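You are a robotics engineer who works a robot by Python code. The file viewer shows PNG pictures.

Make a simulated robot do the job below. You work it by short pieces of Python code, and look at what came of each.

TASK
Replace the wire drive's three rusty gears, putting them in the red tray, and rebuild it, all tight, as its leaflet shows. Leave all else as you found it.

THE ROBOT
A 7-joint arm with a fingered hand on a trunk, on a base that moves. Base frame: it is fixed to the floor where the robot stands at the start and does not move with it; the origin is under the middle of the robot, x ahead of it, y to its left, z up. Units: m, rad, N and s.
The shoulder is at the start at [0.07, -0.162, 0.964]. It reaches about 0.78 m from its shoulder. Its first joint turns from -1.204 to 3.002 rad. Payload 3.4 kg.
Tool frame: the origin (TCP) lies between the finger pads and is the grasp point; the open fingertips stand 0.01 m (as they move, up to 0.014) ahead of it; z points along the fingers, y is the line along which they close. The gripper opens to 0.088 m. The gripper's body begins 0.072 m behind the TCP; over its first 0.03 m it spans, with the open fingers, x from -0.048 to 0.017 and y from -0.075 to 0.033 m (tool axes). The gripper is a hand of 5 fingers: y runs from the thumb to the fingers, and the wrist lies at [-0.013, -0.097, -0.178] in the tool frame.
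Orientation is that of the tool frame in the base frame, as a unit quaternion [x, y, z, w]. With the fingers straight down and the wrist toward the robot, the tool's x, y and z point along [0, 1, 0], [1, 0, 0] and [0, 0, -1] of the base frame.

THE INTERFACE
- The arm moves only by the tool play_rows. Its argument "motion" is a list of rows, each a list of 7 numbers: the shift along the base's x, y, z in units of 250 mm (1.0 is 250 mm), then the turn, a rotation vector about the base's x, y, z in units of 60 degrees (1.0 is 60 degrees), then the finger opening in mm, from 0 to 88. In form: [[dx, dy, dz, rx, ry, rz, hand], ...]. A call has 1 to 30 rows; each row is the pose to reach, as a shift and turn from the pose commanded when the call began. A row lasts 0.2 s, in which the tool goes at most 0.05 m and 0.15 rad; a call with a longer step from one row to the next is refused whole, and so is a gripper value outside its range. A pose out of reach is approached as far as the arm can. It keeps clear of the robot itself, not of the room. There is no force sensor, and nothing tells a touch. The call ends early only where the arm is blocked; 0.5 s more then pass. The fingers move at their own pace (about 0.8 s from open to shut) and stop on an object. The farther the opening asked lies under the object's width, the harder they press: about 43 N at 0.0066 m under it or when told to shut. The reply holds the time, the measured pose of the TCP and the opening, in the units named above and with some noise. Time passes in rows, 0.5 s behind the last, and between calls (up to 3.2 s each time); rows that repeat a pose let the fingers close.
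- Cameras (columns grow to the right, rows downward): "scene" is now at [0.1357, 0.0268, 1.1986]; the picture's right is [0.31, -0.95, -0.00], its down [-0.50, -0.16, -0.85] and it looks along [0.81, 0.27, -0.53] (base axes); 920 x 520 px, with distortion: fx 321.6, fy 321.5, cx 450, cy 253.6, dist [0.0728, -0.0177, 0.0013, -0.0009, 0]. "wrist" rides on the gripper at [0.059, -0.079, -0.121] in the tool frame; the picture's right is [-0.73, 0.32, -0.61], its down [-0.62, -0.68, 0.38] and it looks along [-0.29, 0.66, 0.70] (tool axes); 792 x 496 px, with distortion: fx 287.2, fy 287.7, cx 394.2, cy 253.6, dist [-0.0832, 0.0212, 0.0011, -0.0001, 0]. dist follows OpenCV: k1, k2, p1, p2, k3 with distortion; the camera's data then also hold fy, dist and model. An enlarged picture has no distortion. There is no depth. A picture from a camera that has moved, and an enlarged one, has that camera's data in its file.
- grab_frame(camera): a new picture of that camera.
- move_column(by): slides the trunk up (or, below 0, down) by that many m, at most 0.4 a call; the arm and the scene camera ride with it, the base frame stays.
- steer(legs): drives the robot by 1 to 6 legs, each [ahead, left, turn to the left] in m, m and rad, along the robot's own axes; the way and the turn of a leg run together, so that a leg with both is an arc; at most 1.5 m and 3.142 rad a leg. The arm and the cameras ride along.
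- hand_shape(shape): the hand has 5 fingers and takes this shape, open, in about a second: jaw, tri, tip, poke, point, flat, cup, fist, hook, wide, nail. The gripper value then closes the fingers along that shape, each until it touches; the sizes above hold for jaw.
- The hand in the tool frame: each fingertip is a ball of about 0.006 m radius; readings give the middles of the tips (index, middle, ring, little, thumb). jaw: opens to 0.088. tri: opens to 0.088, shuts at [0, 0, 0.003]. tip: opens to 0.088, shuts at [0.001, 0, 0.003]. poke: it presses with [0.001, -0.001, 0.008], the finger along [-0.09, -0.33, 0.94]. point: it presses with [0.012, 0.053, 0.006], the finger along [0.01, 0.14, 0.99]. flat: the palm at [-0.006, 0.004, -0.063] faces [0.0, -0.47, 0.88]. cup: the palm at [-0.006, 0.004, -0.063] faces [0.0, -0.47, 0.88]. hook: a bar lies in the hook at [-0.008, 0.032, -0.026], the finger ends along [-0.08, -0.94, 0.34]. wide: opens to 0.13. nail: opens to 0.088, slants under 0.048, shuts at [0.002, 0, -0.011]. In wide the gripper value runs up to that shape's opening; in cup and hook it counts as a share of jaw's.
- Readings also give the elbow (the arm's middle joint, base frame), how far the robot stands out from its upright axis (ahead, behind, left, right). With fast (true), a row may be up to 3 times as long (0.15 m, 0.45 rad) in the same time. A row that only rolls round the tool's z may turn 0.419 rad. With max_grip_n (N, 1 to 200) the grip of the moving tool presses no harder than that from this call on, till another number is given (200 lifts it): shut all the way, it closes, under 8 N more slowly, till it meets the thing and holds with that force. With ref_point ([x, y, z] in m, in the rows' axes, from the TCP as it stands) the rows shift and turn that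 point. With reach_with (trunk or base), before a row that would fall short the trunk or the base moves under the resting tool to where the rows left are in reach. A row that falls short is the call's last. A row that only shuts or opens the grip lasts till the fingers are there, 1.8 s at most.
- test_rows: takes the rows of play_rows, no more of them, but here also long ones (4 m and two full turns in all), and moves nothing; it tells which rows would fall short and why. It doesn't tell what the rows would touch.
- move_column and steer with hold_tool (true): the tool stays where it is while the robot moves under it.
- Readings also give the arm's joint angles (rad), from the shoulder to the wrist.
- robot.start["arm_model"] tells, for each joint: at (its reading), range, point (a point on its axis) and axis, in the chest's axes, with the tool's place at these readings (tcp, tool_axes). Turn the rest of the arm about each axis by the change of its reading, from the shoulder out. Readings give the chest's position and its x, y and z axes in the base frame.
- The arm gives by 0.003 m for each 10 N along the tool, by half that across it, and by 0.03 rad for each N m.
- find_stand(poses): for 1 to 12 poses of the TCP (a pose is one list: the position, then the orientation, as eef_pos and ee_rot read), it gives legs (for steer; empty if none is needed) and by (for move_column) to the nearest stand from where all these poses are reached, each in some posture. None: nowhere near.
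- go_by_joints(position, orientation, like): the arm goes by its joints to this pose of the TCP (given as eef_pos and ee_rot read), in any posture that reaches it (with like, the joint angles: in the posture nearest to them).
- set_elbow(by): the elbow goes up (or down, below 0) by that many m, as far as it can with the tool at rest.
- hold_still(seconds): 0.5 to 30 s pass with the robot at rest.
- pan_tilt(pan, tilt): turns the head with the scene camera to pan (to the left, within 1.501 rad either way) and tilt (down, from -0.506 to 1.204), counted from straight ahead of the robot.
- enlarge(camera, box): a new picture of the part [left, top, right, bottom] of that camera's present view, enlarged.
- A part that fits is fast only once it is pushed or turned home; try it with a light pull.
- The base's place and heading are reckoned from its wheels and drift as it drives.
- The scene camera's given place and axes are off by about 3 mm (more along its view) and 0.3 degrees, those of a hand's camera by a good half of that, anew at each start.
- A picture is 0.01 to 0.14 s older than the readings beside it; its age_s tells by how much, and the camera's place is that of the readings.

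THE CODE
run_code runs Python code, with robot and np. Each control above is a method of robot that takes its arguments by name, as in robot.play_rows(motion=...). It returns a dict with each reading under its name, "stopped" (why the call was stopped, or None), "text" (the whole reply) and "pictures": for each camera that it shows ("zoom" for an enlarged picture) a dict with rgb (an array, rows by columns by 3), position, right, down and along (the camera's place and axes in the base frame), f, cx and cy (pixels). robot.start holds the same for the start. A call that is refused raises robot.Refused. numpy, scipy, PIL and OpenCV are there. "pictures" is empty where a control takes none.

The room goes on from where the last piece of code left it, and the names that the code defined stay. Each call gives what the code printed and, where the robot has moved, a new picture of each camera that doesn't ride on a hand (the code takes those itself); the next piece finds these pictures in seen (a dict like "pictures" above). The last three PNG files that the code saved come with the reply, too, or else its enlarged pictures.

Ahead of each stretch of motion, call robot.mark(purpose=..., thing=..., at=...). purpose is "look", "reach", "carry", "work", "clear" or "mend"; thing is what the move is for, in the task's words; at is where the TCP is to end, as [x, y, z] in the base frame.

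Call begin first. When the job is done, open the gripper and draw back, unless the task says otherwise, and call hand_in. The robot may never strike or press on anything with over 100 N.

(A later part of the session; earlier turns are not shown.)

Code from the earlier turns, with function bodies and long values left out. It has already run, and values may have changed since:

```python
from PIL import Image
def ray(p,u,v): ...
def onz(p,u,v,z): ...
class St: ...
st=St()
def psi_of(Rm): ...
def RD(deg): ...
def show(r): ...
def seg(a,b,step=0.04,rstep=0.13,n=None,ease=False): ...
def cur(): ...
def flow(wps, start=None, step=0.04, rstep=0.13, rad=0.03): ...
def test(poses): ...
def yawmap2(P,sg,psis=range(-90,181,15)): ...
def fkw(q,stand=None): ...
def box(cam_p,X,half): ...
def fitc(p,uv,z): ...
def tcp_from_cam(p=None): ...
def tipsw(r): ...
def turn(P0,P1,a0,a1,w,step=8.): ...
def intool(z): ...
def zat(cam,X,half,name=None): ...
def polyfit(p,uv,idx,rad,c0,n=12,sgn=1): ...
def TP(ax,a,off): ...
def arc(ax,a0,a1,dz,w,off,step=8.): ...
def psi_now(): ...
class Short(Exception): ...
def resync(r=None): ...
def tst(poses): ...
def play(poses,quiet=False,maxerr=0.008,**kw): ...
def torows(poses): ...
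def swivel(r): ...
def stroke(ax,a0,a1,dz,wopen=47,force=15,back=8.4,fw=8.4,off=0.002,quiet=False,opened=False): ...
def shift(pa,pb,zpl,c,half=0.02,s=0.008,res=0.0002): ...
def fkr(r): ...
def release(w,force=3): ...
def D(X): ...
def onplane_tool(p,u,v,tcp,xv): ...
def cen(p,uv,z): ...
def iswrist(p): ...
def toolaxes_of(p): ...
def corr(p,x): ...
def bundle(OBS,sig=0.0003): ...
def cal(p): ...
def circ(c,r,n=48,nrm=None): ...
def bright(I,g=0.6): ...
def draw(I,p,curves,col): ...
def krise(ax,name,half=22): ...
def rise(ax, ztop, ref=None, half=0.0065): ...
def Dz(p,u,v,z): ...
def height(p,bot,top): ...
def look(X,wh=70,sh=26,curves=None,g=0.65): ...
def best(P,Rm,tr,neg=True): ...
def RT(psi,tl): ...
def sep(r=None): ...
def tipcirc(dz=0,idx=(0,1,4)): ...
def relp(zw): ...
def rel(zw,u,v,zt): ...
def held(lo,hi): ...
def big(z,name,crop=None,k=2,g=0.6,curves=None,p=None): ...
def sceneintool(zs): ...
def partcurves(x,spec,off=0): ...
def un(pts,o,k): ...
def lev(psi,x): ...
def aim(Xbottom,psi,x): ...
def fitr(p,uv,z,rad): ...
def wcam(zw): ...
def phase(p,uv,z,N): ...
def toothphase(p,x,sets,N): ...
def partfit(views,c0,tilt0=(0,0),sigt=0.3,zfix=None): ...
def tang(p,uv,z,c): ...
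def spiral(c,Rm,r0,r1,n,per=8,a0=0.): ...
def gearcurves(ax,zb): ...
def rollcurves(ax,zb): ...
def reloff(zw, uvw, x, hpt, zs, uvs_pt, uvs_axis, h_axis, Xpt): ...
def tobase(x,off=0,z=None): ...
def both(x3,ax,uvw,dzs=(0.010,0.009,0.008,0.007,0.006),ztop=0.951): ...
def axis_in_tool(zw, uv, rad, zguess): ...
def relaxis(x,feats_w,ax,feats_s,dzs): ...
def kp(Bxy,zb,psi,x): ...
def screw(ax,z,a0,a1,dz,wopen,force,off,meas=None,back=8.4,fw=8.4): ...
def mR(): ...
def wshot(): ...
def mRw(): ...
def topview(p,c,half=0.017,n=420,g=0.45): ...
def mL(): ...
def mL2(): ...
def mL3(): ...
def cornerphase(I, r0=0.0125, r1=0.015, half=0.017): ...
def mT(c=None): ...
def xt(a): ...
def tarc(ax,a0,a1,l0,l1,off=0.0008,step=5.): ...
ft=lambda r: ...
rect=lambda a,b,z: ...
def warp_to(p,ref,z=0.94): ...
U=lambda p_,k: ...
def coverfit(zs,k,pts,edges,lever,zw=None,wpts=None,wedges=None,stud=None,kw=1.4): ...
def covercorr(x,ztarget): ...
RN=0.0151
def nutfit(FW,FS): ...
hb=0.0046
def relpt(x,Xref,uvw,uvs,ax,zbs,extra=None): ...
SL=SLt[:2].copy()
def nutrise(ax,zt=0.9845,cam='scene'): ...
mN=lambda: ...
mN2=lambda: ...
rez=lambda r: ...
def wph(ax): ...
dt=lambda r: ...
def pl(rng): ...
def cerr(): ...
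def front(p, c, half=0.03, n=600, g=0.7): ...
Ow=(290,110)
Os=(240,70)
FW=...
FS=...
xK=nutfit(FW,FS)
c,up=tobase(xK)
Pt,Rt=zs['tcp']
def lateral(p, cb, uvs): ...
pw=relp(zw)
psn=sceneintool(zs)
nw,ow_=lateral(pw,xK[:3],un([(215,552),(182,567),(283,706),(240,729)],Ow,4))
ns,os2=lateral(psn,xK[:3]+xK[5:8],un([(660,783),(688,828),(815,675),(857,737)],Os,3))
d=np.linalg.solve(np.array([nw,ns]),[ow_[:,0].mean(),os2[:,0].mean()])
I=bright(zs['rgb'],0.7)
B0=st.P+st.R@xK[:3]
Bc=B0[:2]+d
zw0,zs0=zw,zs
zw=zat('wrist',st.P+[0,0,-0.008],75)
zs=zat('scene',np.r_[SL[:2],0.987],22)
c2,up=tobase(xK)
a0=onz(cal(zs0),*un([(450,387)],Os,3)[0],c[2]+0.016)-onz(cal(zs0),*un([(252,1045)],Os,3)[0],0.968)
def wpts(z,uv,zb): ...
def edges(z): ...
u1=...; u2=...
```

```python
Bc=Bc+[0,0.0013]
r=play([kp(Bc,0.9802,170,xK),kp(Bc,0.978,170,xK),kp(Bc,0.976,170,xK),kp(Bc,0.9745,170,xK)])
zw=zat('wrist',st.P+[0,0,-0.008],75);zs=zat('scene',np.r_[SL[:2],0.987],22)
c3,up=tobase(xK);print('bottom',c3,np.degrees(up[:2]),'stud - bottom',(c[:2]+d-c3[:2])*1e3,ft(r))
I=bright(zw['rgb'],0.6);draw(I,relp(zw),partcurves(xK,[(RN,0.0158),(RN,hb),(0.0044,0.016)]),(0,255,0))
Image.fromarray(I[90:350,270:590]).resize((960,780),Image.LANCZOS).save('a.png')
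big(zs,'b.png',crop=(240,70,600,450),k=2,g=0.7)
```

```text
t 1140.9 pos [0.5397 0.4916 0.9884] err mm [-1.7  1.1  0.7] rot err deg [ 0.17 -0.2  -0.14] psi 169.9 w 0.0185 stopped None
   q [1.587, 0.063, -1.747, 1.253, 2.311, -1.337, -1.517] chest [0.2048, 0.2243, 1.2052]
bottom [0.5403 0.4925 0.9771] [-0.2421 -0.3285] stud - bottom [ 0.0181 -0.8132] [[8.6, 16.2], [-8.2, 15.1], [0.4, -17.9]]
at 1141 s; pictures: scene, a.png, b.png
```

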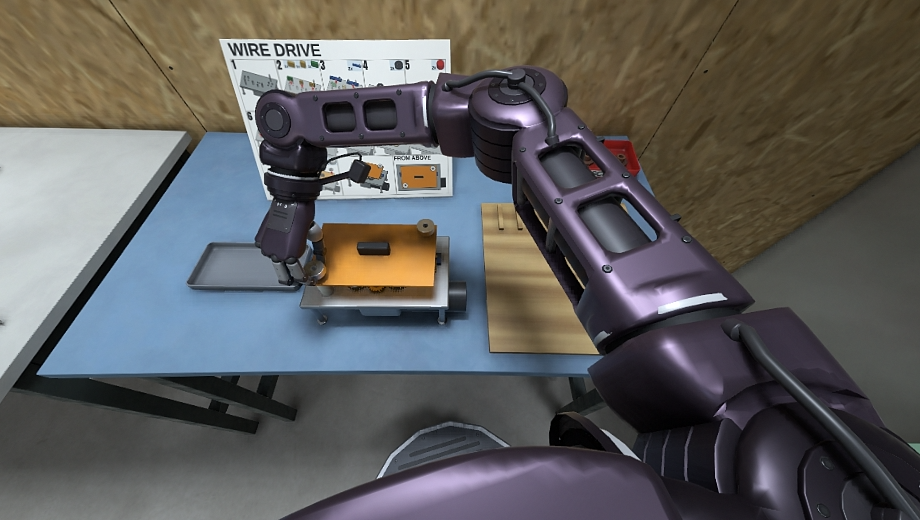

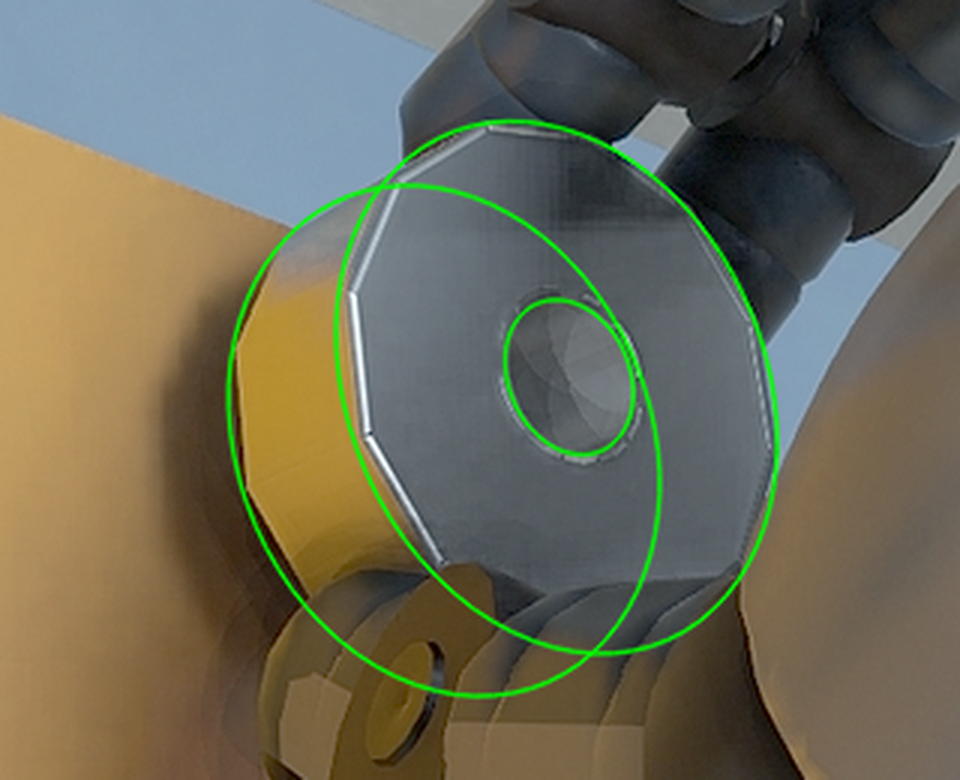

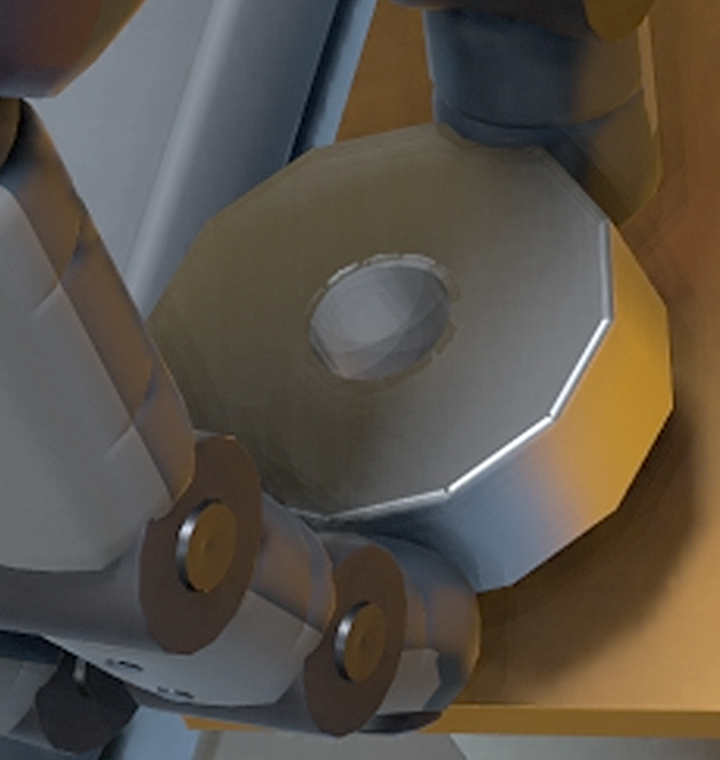

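```python
IM=[];TV=[]
print(nutrise(np.array(SL[:2])))
Image.fromarray(IM[-1]).save('a.png')
# hole centre in the head view, against the first view where the stud was seen
u=un([(381,319)],Os,2)[0]
o=np.array(cal(zs)['position'])
corner0=onz(cal(zs0),*un([(252,1045)],Os,3)[0],0.968)
h0=onz(cal(zs0),*un([(450,387)],Os,3)[0],c[2]+0.016)
for zb in (0.975,0.976,0.977,0.978,0.979,0.980):
    h1=onz(cal(zs),*u,zb+0.016);e1,e2=edges(zw)
    A=wpts(zw,e1[:10],zb)@u1;B=wpts(zw,e2,zb)@u2
    mv=(-14.13e-3-A.mean())*u1+(16.88e-3-B.mean())*u2
    tilt=np.array([-1.08,-0.76])*np.pi/180*0.016
    print(zb,'scene left',np.round((d-((h1-h0)[:2]+tilt*0.75))*1e3,2),'wrist left',np.round((d-mv)*1e3,2))
print(cerr(),robot.grab_frame(camera='scene').get('eef_pos'))
```

```text
(7.8, 44)
0.975 scene left [-1.23 -1.1 ] wrist left [-0.3  -0.82]
0.976 scene left [-0.7  -0.52] wrist left [-0.93 -0.19]
0.977 scene left [-0.16  0.05] wrist left [-1.56  0.43]
0.978 scene left [0.37 0.62] wrist left [-2.19  1.05]
0.979 scene left [0.91 1.2 ] wrist left [-2.82  1.67]
0.98 scene left [1.44 1.77] wrist left [-3.45  2.3 ]
(array([-2.2,  1.5, -2.6]), -0.2) None
at 1141 s; pictures: a.png
```

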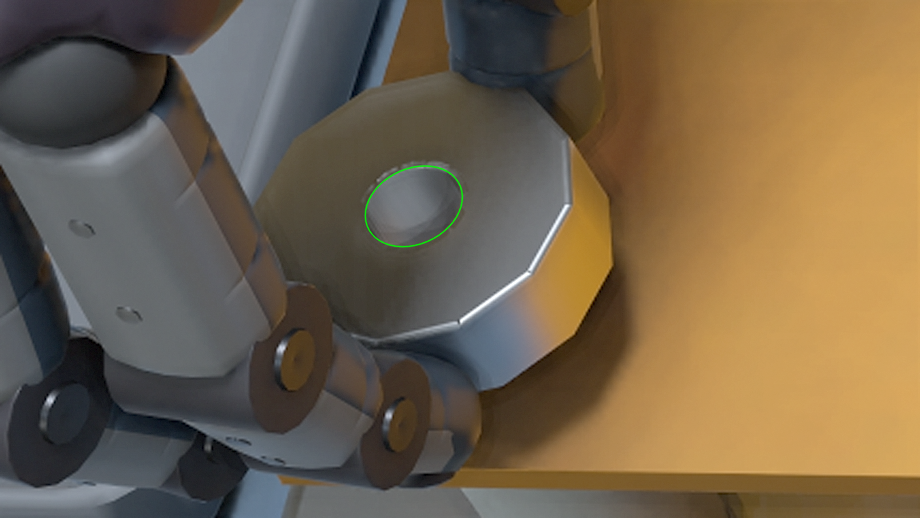

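```python
Bc=Bc+[-0.0005,-0.0003]
r=play([kp(Bc,0.9725,170,xK),kp(Bc,0.9705,170,xK),kp(Bc,0.9698,170,xK)])
zw=zat('wrist',st.P+[0,0,-0.008],75);zs=zat('scene',np.r_[SL[:2],0.987],22)
c3,up=tobase(xK);print('bottom',c3,np.degrees(up[:2]),'stud - bottom',(c[:2]+d-c3[:2])*1e3,ft(r),cerr(),nutrise(np.array(SL[:2])))
I=bright(zw['rgb'],0.6);draw(I,relp(zw),partcurves(xK,[(RN,0.0158),(RN,hb),(0.0044,0.016)]),(0,255,0))
Image.fromarray(I[90:350,270:590]).resize((960,780),Image.LANCZOS).save('a.png')
Image.fromarray(IM[-1]).save('b.png')
```

```text
t 1141.6 pos [0.5399 0.491  0.9857] err mm [-1.   0.8  2.7] rot err deg [ 0.26 -0.12 -0.14] psi 169.9 w 0.0184 stopped None
   q [1.58, 0.063, -1.749, 1.253, 2.306, -1.333, -1.518] chest [0.2044, 0.2244, 1.2053]
bottom [0.5394 0.4917 0.9734] [-0.1578 -0.382 ] stud - bottom [0.8842 0.0239] [[8.6, 16.2], [-8.2, 15.1], [0.2, -18.6]] (array([-1.5,  1.7, -3.6]), -0.14) (4.0, 42)
at 1142 s; pictures: scene, a.png, b.png
```

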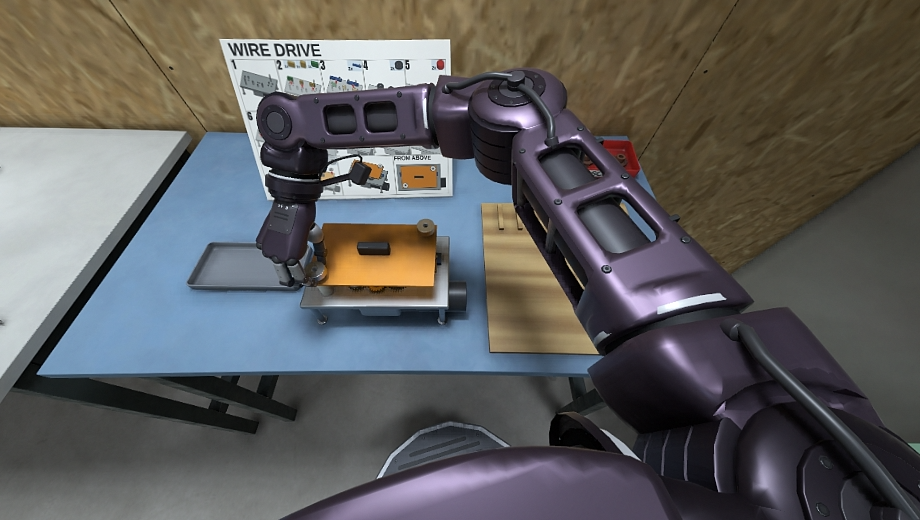

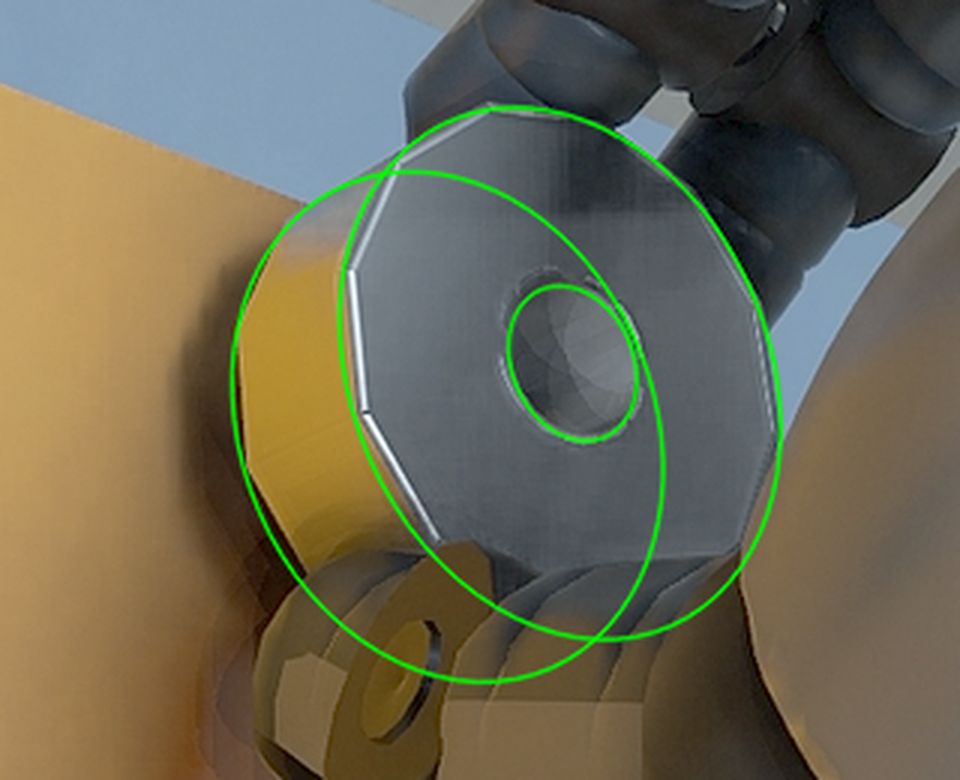

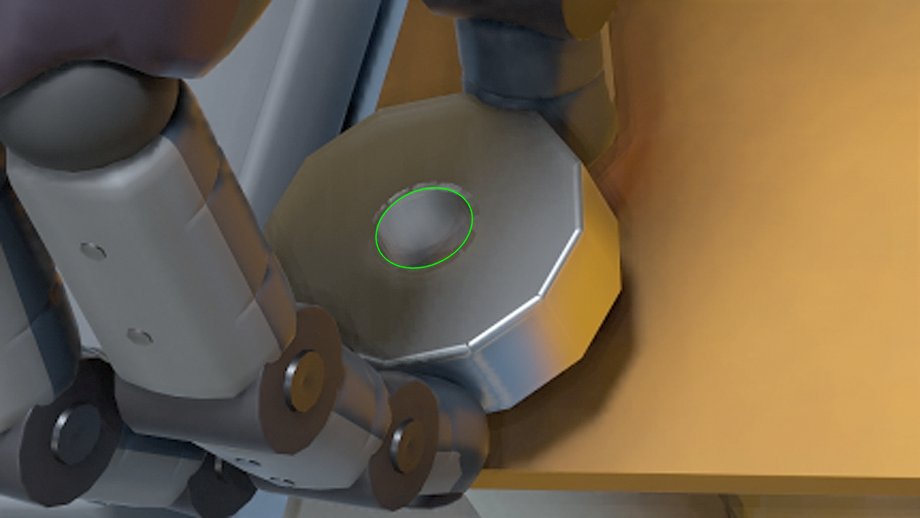

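```python
pl(range(41,62))
def firststroke(a1,axe):
    n=int(np.ceil((170-a1)/8.4));out=[]
    for t in np.arange(1,n+1)/n:
        x_=xK.copy();x_[3:5]*=max(0,1-2*t)
        out.append(kp(Bc+(axe-Bc)*t,0.9698-0.0004*t,170+(a1-170)*t,x_))
    return out
ps=firststroke(15,np.array([0.540,0.4912]));print(tst(ps))
```

```text
41 175.5 tri [0.5403 0.4917 1.0085] 150.0 47.0 [[7.0, 29.2], [-6.5, 29.5], [0.0, -30.6]] tz [3.7 2.9 2. ] rez -0.25 d [ 0.3  0.5 -1. ]
42 181.8 tri [0.5422 0.4922 0.9835] 15.0 0 [[7.4, 10.0], [-7.9, 13.3], [-0.8, -23.8]] tz [4.  3.2 2.9] rez -0.21 d [ 0.6  2.1 -0.6]
43 186.1 tri [0.5383 0.492  0.9845] 170.0 0 [[8.7, 11.3], [-6.5, 11.1], [0.9, -22.1]] tz [5.  3.1 2.1] rez -0.46 d [1.1 4.  0.7]
44 193.1 tri [0.5422 0.4922 0.984 ] 15.0 0 [[7.5, 11.7], [-6.4, 13.2], [0.4, -21.8]] tz [3.2 3.3 1.9] rez 0.11 d [1.5 0.4 0.6]
45 197.4 tri [0.5383 0.492  0.985 ] 170.0 0 [[7.5, 11.7], [-7.4, 13.0], [2.6, -21.3]] tz [3.2 3.1 1.6] rez -0.39 d [2.4 1.6 0.5]
46 204.1 tri [0.5406 0.4918 0.9837] 15.0 0 [[8.1, 12.3], [-7.0, 17.4], [0.4, -19.9]] tz [3.2 3.  2.1] rez -0.21 d [2.8 0.1 0.5]
47 208.5 tri [0.54   0.4918 0.9852] 170.0 0 [[6.6, 13.6], [-6.0, 16.6], [1.6, -17.7]] tz [2.7 3.2 2.2] rez -0.14 d [3.7 0.9 1.1]
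48 215.2 tri [0.5406 0.4918 0.9842] 15.0 0 [[8.0, 14.6], [-6.7, 17.9], [0.5, -19.0]] tz [3.4 3.4 2.9] rez -0.05 d [ 2.1 -0.7  1.3]
49 219.6 tri [0.54   0.4918 0.9857] 170.0 0 [[8.3, 14.3], [-8.5, 15.7], [0.0, -18.2]] tz [3.3 3.1 3.2] rez -0.07 d [ 3.6 -0.5  0.4]
50 226.3 tri [0.5406 0.4918 0.9847] 15.0 0 [[7.4, 13.8], [-6.6, 17.0], [0.5, -18.9]] tz [3.3 2.7 2.2] rez 0.11 d [ 3.3 -0.1  0.4]
51 230.7 tri [0.54   0.4918 0.9862] 170.0 0 [[8.1, 12.9], [-7.2, 16.4], [1.9, -18.2]] tz [2.5 3.2 2.3] rez -0.3 d [ 3.8 -0.3  1.1]
52 237.4 tri [0.5413 0.492  0.9855] 15.0 0 [[7.1, 15.3], [-6.9, 17.0], [-0.6, -19.3]] tz [3.1 2.4 1.6] rez -0.3 d [ 1.7 -1.8 -0.4]
53 241.8 tri [0.5393 0.4919 0.987 ] 170.0 0 [[8.0, 13.2], [-8.2, 15.6], [0.5, -18.5]] tz [3.2 2.2 2.1] rez 0.02 d [ 3.6 -1.2 -0.1]
54 248.5 tri [0.5413 0.492  0.986 ] 15.0 0 [[6.5, 13.8], [-6.2, 17.5], [-0.2, -22.1]] tz [3.5 3.2 2.6] rez 0.11 d [2.6 0.7 0.8]
55 252.8 tri [0.5393 0.4919 0.9895] 170.0 0 [[7.9, 13.4], [-7.4, 14.9], [1.1, -18.8]] tz [2.9 2.  1.4] rez 0.02 d [2.4 0.2 2.1]
56 259.6 tri [0.5413 0.492  0.9865] 15.0 0 [[6.6, 15.6], [-6.8, 15.6], [1.2, -19.7]] tz [3.2 3.5 2. ] rez -0.14 d [1.7 0.1 1.1]
57 263.8 tri [0.5393 0.4919 0.99  ] 170.0 0 [[8.4, 15.4], [-7.2, 14.4], [0.0, -20.1]] tz [3.  3.9 1.4] rez -0.23 d [0.1 0.3 1.5]
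58 270.6 tri [0.5413 0.492  0.9871] 15.0 0 [[6.6, 12.7], [-7.0, 16.3], [1.3, -20.4]] tz [3.  3.  1.7] rez -0.37 d [ 2.  -0.8 -1.2]
59 274.9 tri [0.5393 0.4919 0.9906] 170.0 0 [[9.3, 12.8], [-7.8, 14.8], [0.8, -18.1]] tz [3.3 3.2 2.4] rez -0.23 d [3.  0.8 1.6]
60 282.4 tri [0.5413 0.492  0.9875] 15.0 0 [[7.1, 14.3], [-6.7, 16.0], [0.4, -19.6]] tz [2.8 3.  2.9] rez -0.3 d [ 3.3 -0.4  0.6]
61 286.7 tri [0.5393 0.4919 0.9915] 170.0 0 [[7.1, 14.3], [-6.2, 16.3], [-1.3, -17.3]] tz [2.8 4.1 1.6] rez -0.14 d [ 2.8 -0.4 -1.5]
(True, 'every row is in reach')
at 1142 s; pictures: scene
```

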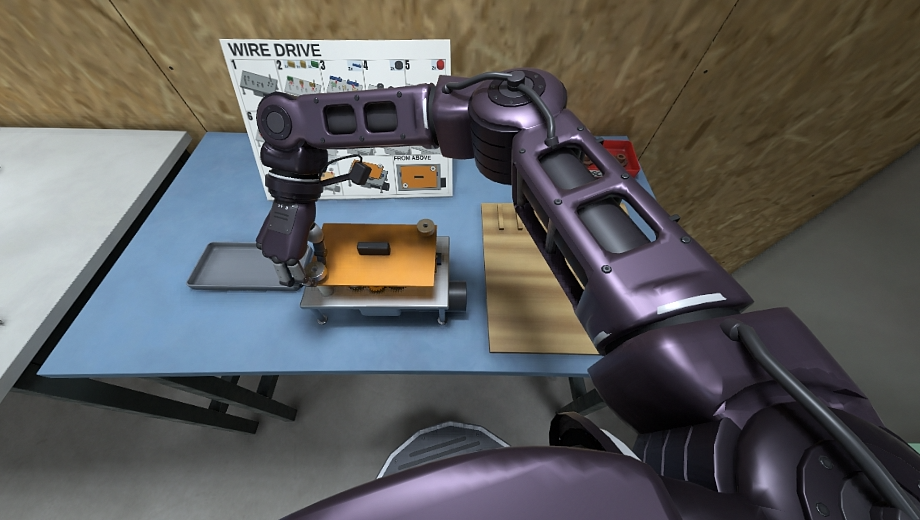

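```python
AXL=np.array([0.540,0.4912])
robot.mark(purpose="work",thing="left thumb nut",at=[AXL[0],AXL[1],0.982])
IM=[];TV=[]
r=play(ps);print(ft(r),cerr(),swivel(r))
mL=lambda:(nutrise(np.array(SL[:2])),cornerphase(TV[-1],0.0135,0.0165,0.019))
print(mL())
zw=zat('wrist',st.P+[0,0,-0.008],75)
I=bright(zw['rgb'],0.6);draw(I,relp(zw),partcurves(xK,[(RN,0.0158),(RN,hb),(0.0044,0.016)]),(0,255,0))
Image.fromarray(I[90:350,270:590]).resize((960,780),Image.LANCZOS).save('a.png')
Image.fromarray(IM[-1]).save('b.png')
```

```text
t 1145.8 pos [0.5408 0.4908 0.9846] err mm [ 0.6 -0.2  2. ] rot err deg [ 0.32  0.04 -0.05] psi 15.0 w 0.0192 stopped None
   q [1.883, -0.087, -2.0, 1.936, 1.154, -1.407, 2.253] chest [0.2054, 0.2237, 1.2069]
[[6.8, 14.8], [-7.4, 15.5], [0.2, -18.6]] (array([-1. ,  1.5, -1.8]), 0.05) 120.67537028801631
((6.2, 28), (5.1, 0.24))
at 1146 s; pictures: scene, a.png, b.png
```

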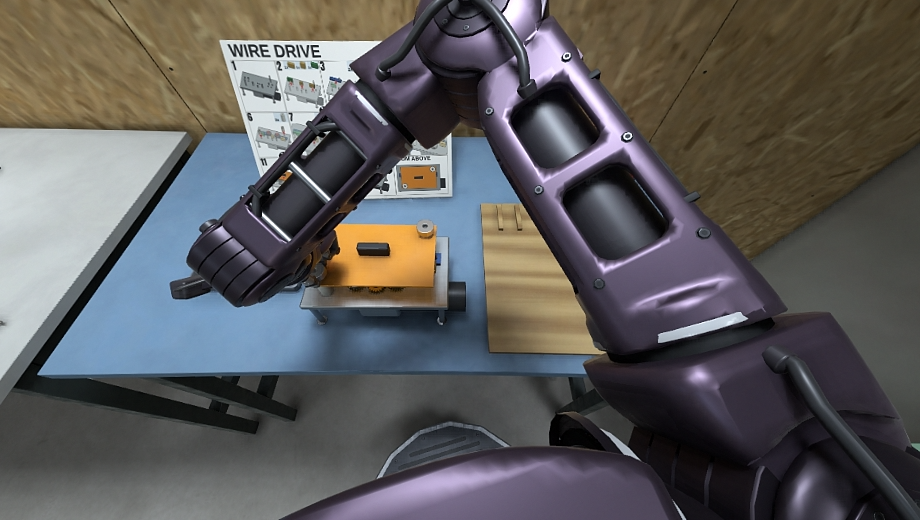

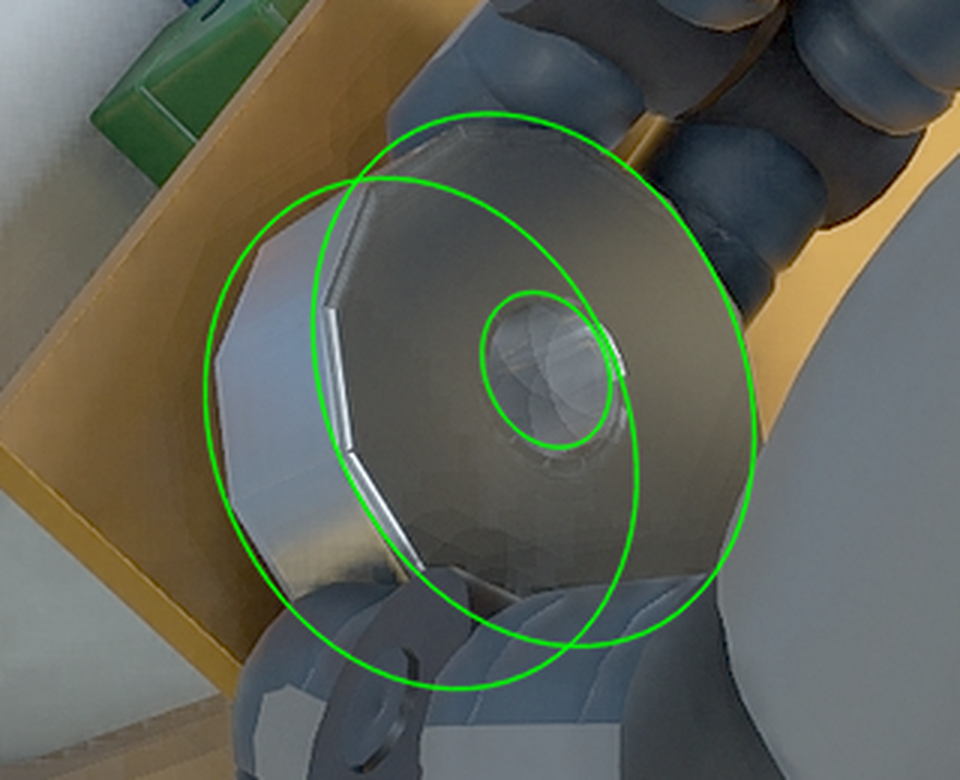

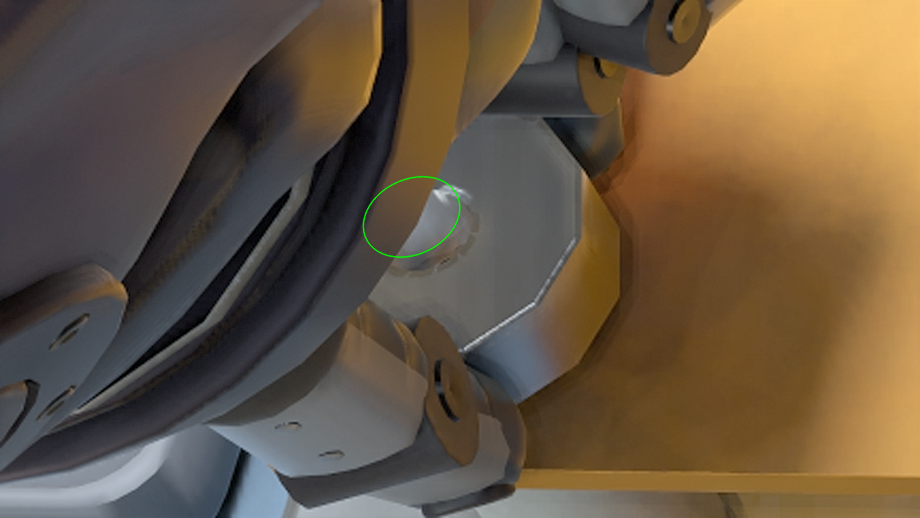

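```python
AXL=np.array([0.5405,0.4906])
r=screw(AXL,0.9842,170,15,-0.0012,44,12,0.0005,meas=mL);print(ft(r),cerr())
r=screw(AXL,0.9836,170,15,-0.0007,44,12,0.0005,meas=mL);print(ft(r),cerr())
Image.fromarray(np.hstack(TV[-2:])).save('a.png');Image.fromarray(IM[-1]).save('b.png')
```

```text
t 1157.1 err [-0.5  0.   0.3] [0.3 1.4 1.9] span 34.5 35.2 psi 14.7 swivel 120 chest 1.2085 meas ((3.8, 40), (3.2, 0.35))
[[8.2, 14.1], [-7.8, 16.4], [-0.5, -20.0]] (array([ 0.8, -0.4, -2.1]), -0.13)
t 1168.4 err [0.9 2.4 1.1] [ 0.2 -1.2  1.8] span 34.1 33.9 psi 15.1 swivel 120 chest 1.2121 meas ((3.2, 43), (0.6, 0.42))
[[7.0, 15.3], [-7.8, 13.8], [-0.2, -19.3]] (array([-1.6, -0.4, -0.3]), 0.13)
at 1168 s; pictures: scene, a.png, b.png
```

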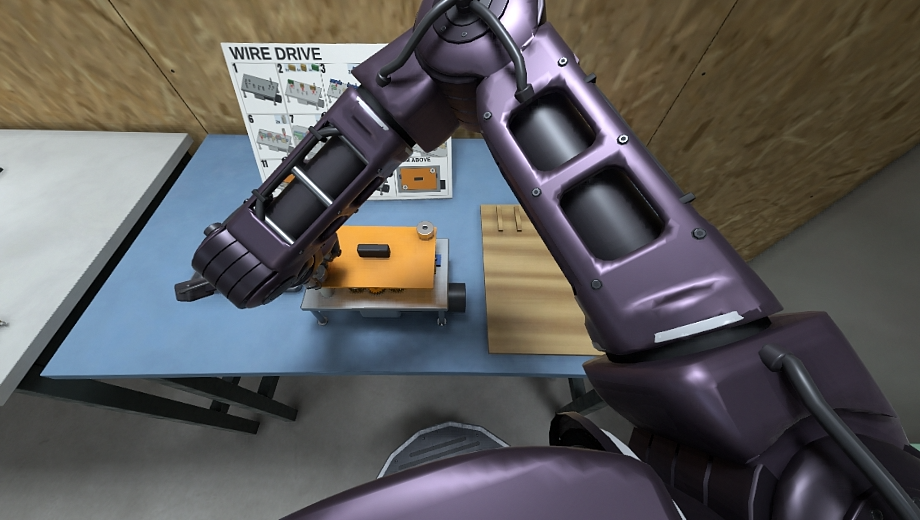

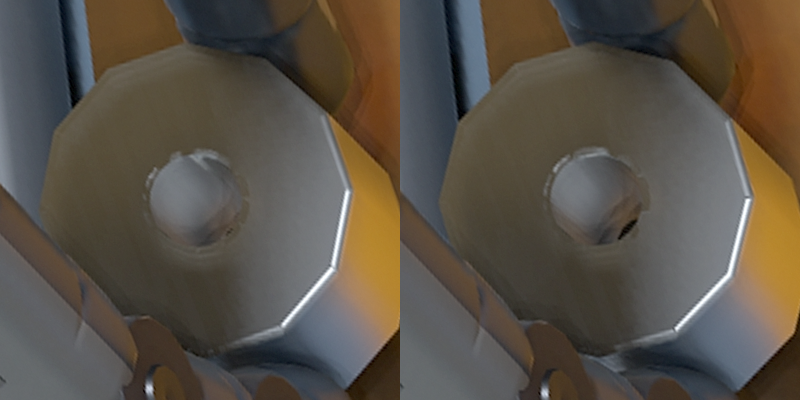

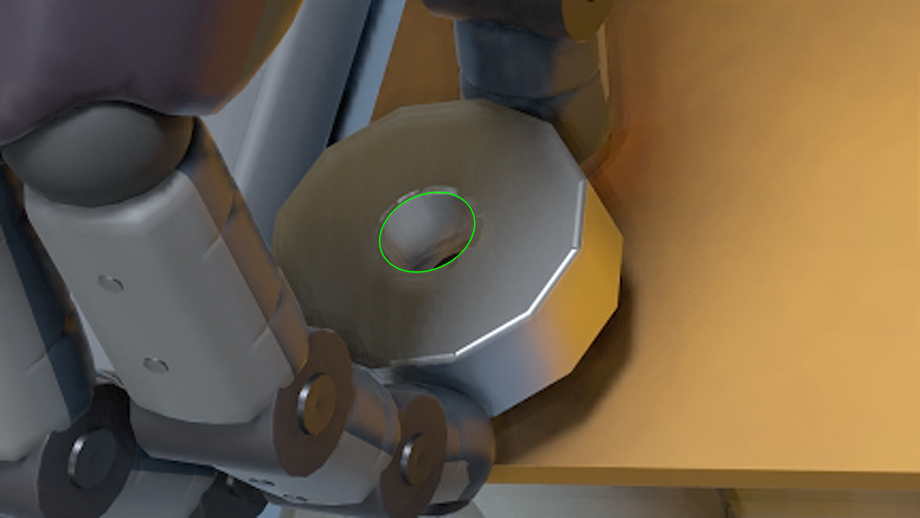

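```python
for k in range(4,10):
    z_=max(0.9808,0.9836-0.00054*(k-3))
    r=screw(AXL,z_,170,15,-0.0005,44,12,0.0005,meas=mL);print(k,ft(r),cerr())
    if ft(r)[2][0]<-3.5 or not (31<(ft(r)[0][1]+ft(r)[1][1])/2-ft(r)[2][1]<38): break
Image.fromarray(np.hstack(TV[-4:])).save('a.png');Image.fromarray(IM[-1]).save('b.png')
```

```text
t 1179.7 err [-0.8 -0.1  1. ] [-0.1  0.2  1.2] span 35.4 34.1 psi 14.5 swivel 120 chest 1.2126 meas ((2.6, 51), (-4.1, 0.42))
4 [[7.2, 15.1], [-7.1, 15.3], [0.4, -18.9]] (array([ 0.3, -0.1,  0.1]), -0.34)
t 1191.0 err [-0.1 -0.5 -0. ] [-1.2  0.3  0.5] span 34.1 33.8 psi 14.8 swivel 120 chest 1.2139 meas ((2.0, 51), (-9.0, 0.33))
5 [[8.0, 14.0], [-6.7, 15.8], [0.4, -18.9]] (array([ 0.2,  0.5, -1. ]), -0.28)
t 1202.3 err [-0.6  1.5  1.8] [ 0.5 -1.8  1. ] span 33.1 32.8 psi 14.7 swivel 120 chest 1.2192 meas ((1.6, 50), (-6.5, 0.37))
6 [[7.3, 14.4], [-7.1, 14.8], [-1.4, -18.2]] (array([-1.3,  0.8, -1.1]), -0.25)
t 1213.6 err [ 0.7  0.6 -0. ] [0.2 0.9 1.4] span 35.1 33.9 psi 14.8 swivel 120 chest 1.2183 meas ((1.2, 46), (-8.0, 0.37))
7 [[7.8, 13.5], [-7.7, 16.2], [-0.7, -19.0]] (array([ 0.6,  1.5, -0.9]), 0.0)
t 1224.6 err [-1.5  0.   0.2] [-0.8  2.   1.3] span 34.0 35.0 psi 15.0 swivel 120 chest 1.2187 meas ((0.6, 47), (-10.2, 0.31))
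8 [[7.9, 14.3], [-7.9, 14.9], [-0.1, -20.4]] (array([-0.2,  0.3, -1.3]), 0.04)
t 1235.9 err [0.8 0.3 1. ] [ 0.6 -1.3  1.9] span 34.5 33.9 psi 14.9 swivel 120 chest 1.2228 meas ((0.0, 49), (-8.5, 0.35))
9 [[7.5, 14.8], [-7.5, 15.4], [-0.8, -18.8]] (array([-0.8, -0.4, -0.8]), -0.05)
at 1236 s; pictures: scene, a.png, b.png
```

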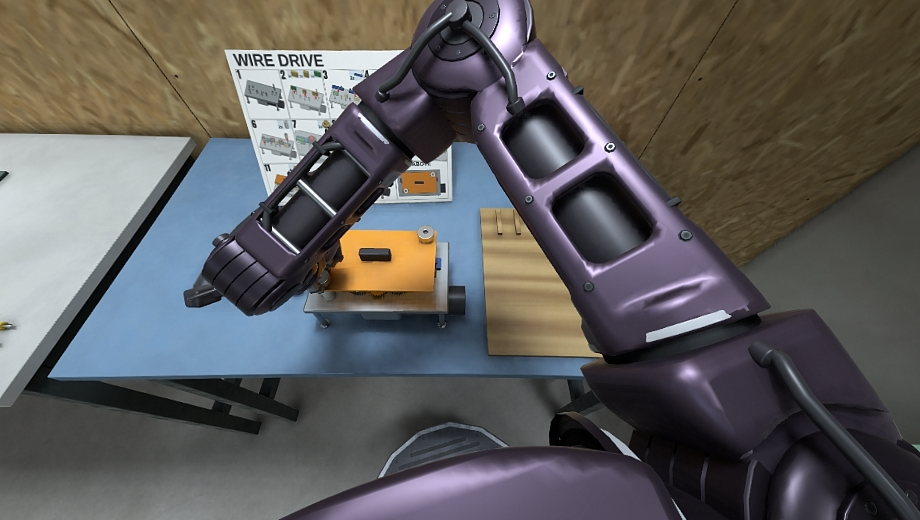

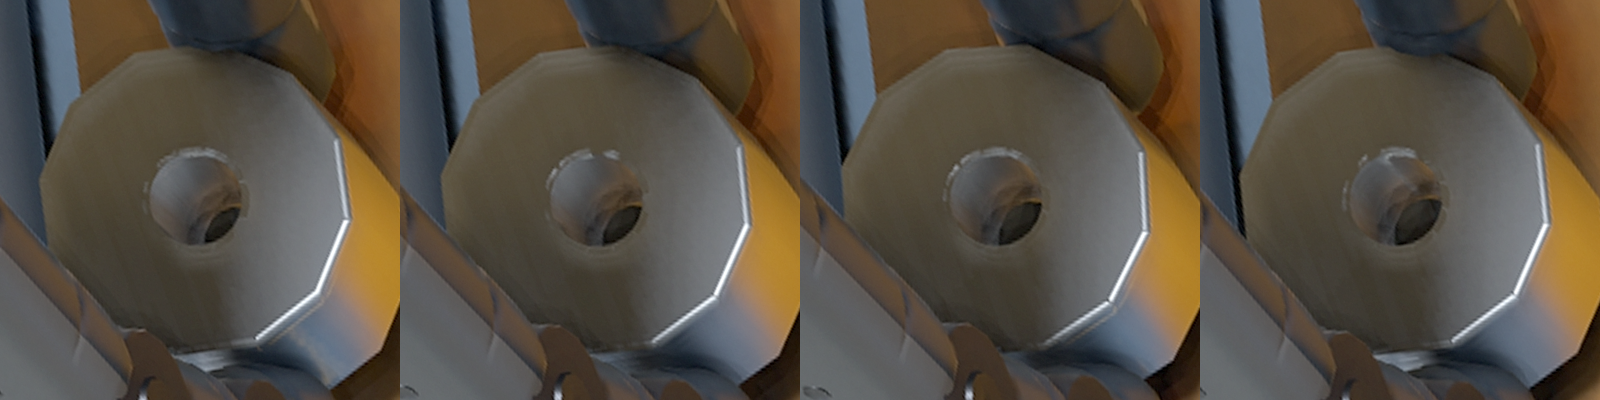

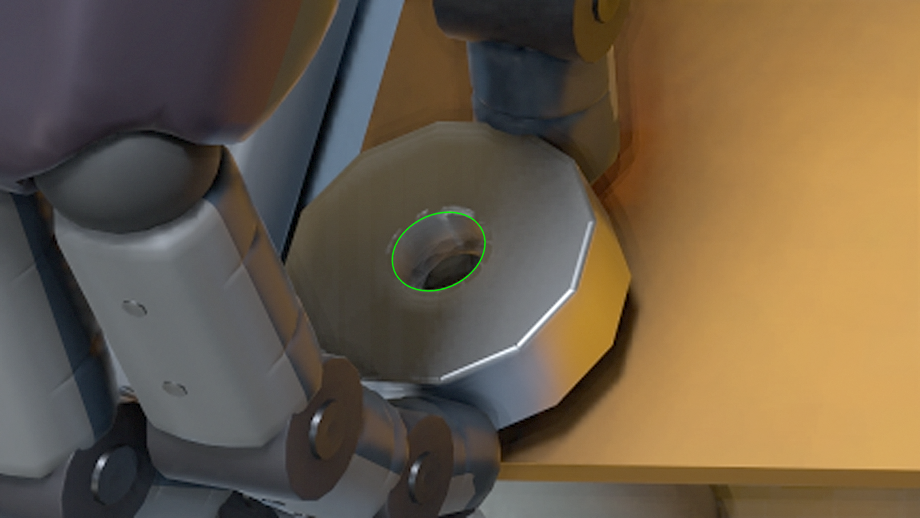

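```python
TW=[]
AL3=np.r_[AXL,0.9808]
def wphL():
    c_=np.r_[0.5403,0.4917,0.9845];z=zat('wrist',c_,60);I=topview(z,c_,half=0.019,n=400,g=0.6);TW.append(I);return cornerphase(I,0.0130,0.0170,0.019)
P0=[]
r=screw(AXL,0.9808,170,120,0,44,12,0.0005,meas=lambda:(mL(),P0.append(wphL()),P0[-1]))
ph=wphL();print(ph,'turned',round((P0[-1][0]-ph[0]-35)%30+35,1),ft(r),cerr());ph=ph[0];a=120
while a>16:
    da=21
    r=play(arc(AL3,a,a-da,0,0,0.0005,7.),quiet=True);a-=da
    p=wphL();d_=(ph-p[0]+3)%30-3;ph=p[0]
    print(a,ft(r),cerr(),p,'turned',round(d_,1))
    if d_<15 or ft(r)[2][0]<-3.5: break
Image.fromarray(np.hstack(TW[-4:])).save('a.png')
```

```text
t 1244.5 err [-0.3  0.1  2.3] [0.2 1.  1.8] span 34.4 34.2 psi 120.0 swivel 113 chest 1.2234 meas (((0.0, 43), (-8.5, 0.4)), None, (-9.2, 0.34))
(-0.0, 0.25) turned 50.8 [[7.5, 14.8], [-7.4, 16.1], [1.5, -18.8]] (array([-0.5,  1.1, -1.8]), 0.02)
99 [[7.5, 14.8], [-7.4, 16.1], [1.5, -18.8]] (array([ 0.3,  0.8, -1.7]), 0.15) (8.6, 0.29) turned 21.4
78 [[7.5, 14.8], [-7.4, 16.1], [-0.4, -19.0]] (array([ 0.3,  0.5, -0.8]), -0.21) (-10.7, 0.21) turned 19.3
57 [[8.0, 14.3], [-7.4, 16.1], [-0.6, -19.1]] (array([ 0.2,  0.4, -0.6]), -0.1) (3.7, 0.24) turned 15.6
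36 [[8.0, 14.3], [-6.8, 16.4], [-2.1, -18.9]] (array([ 1.7,  0.6, -1. ]), -0.01) (-11.6, 0.36) turned 15.3
15 [[8.4, 15.7], [-7.4, 14.3], [-3.0, -17.5]] (array([-1.4, -1.1, -0.3]), -0.27) (11.8, 0.36) turned 6.6
at 1250 s; pictures: scene, a.png
```

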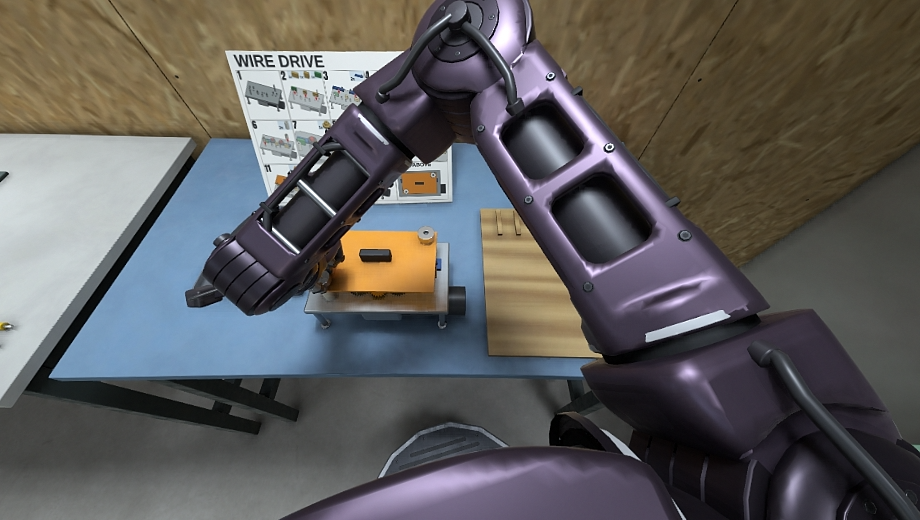

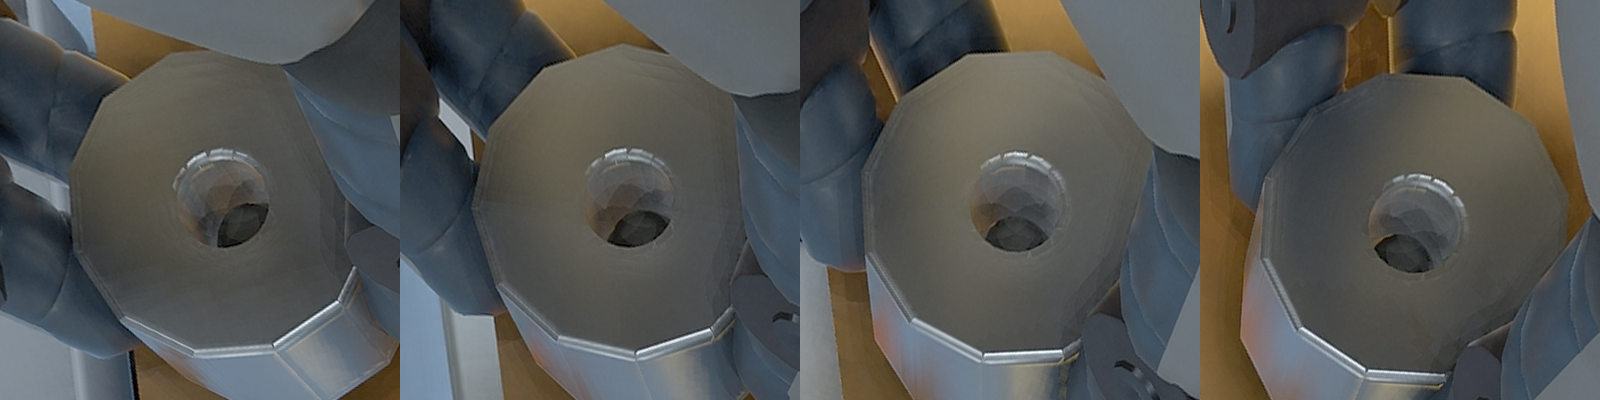

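```python
TW=[];IM=[];TV=[];P0=[]
r=screw(AXL,0.9808,147,135,0,44,43,0.0,meas=lambda:(mL(),P0.append(wphL()),P0[-1],ft(st.last),cerr()),fw=6.)
p=wphL();d_=(P0[-1][0]-p[0]+4)%30-4;ph=p[0];a=135;lag=12-d_
print(a,ft(r),cerr(),p,mL(),'turned',round(d_,1),'lag',round(lag,1))
Image.fromarray(np.hstack(TW[-4:])).save('a.png');Image.fromarray(np.hstack(TV[-4:])).save('b.png')
```

```text
t 1257.1 err [2.  2.  0.4] [-0.5 -0.1  1.5] span 29.4 28.9 psi 135.2 swivel 100 chest 1.2216 meas (((-1.0, 40), (12.8, 0.33)), None, (11.8, 0.4), [[8.7, 16.0], [-7.2, 14.2], [-3.2, -14.3]], (array([-1.2, -0.4, -1.1]), -0.36))
135 [[7.7, 14.2], [-7.2, 14.2], [-8.0, -14.7]] (array([-0.3,  0.5, -1. ]), 0.18) (10.5, 0.29) ((-1.0, 46), (12.0, 0.26)) turned 1.3 lag 10.7
at 1257 s; pictures: scene, a.png, b.png
```

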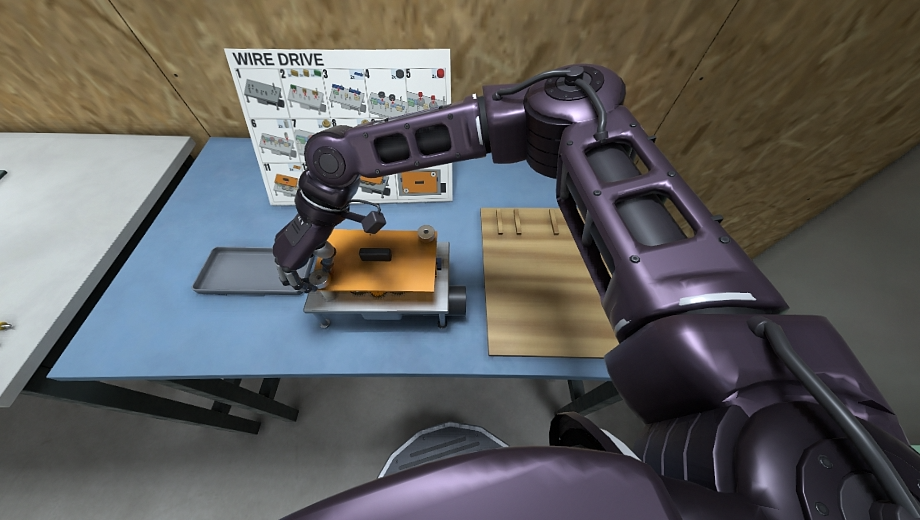

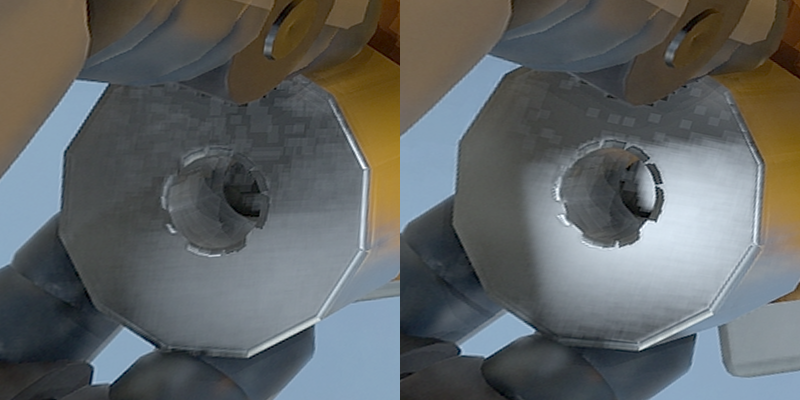

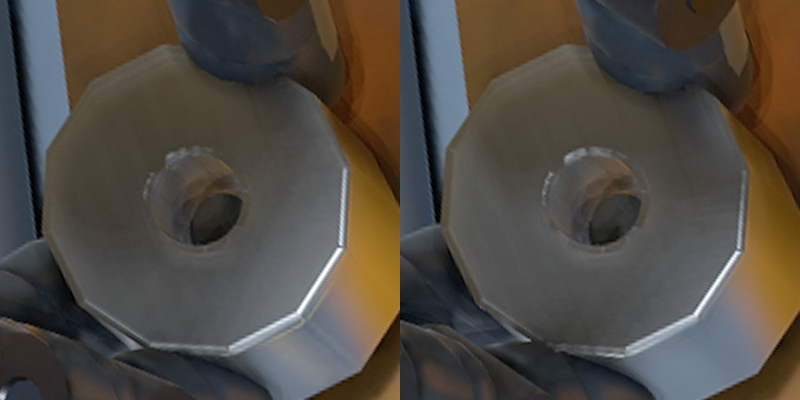

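```python
l=0
for k in range(2):
    r=play(tarc(AL3,a,a-8,l,-0.0006,0.0,4.),quiet=True);a-=8;l=-0.0006
    p=wphL();d_=(ph-p[0]+4)%30-4;ph=p[0];lag+=8-d_
    print(a,ft(r),cerr(),p,mL(),'turned',round(d_,1),'lag',round(lag,1))
    if lag>22 or cerr()[0][0]<-2.5: break
Image.fromarray(np.hstack(TW[-4:])).save('a.png');Image.fromarray(np.hstack(TV[-4:])).save('b.png')
```

```text
127 [[8.2, 15.2], [-8.1, 15.3], [-6.2, -15.3]] (array([-1.4,  0.9,  0.2]), 0.28) (1.7, 0.26) ((-1.0, 44), (1.7, 0.32)) turned 8.8 lag 9.9
119 [[6.6, 15.3], [-8.1, 15.3], [-6.2, -15.3]] (array([-0.9,  1.2, -0.1]), 0.7) (-5.9, 0.26) ((-0.8, 48), (-5.4, 0.38)) turned 7.6 lag 10.3
at 1259 s; pictures: scene, a.png, b.png
```

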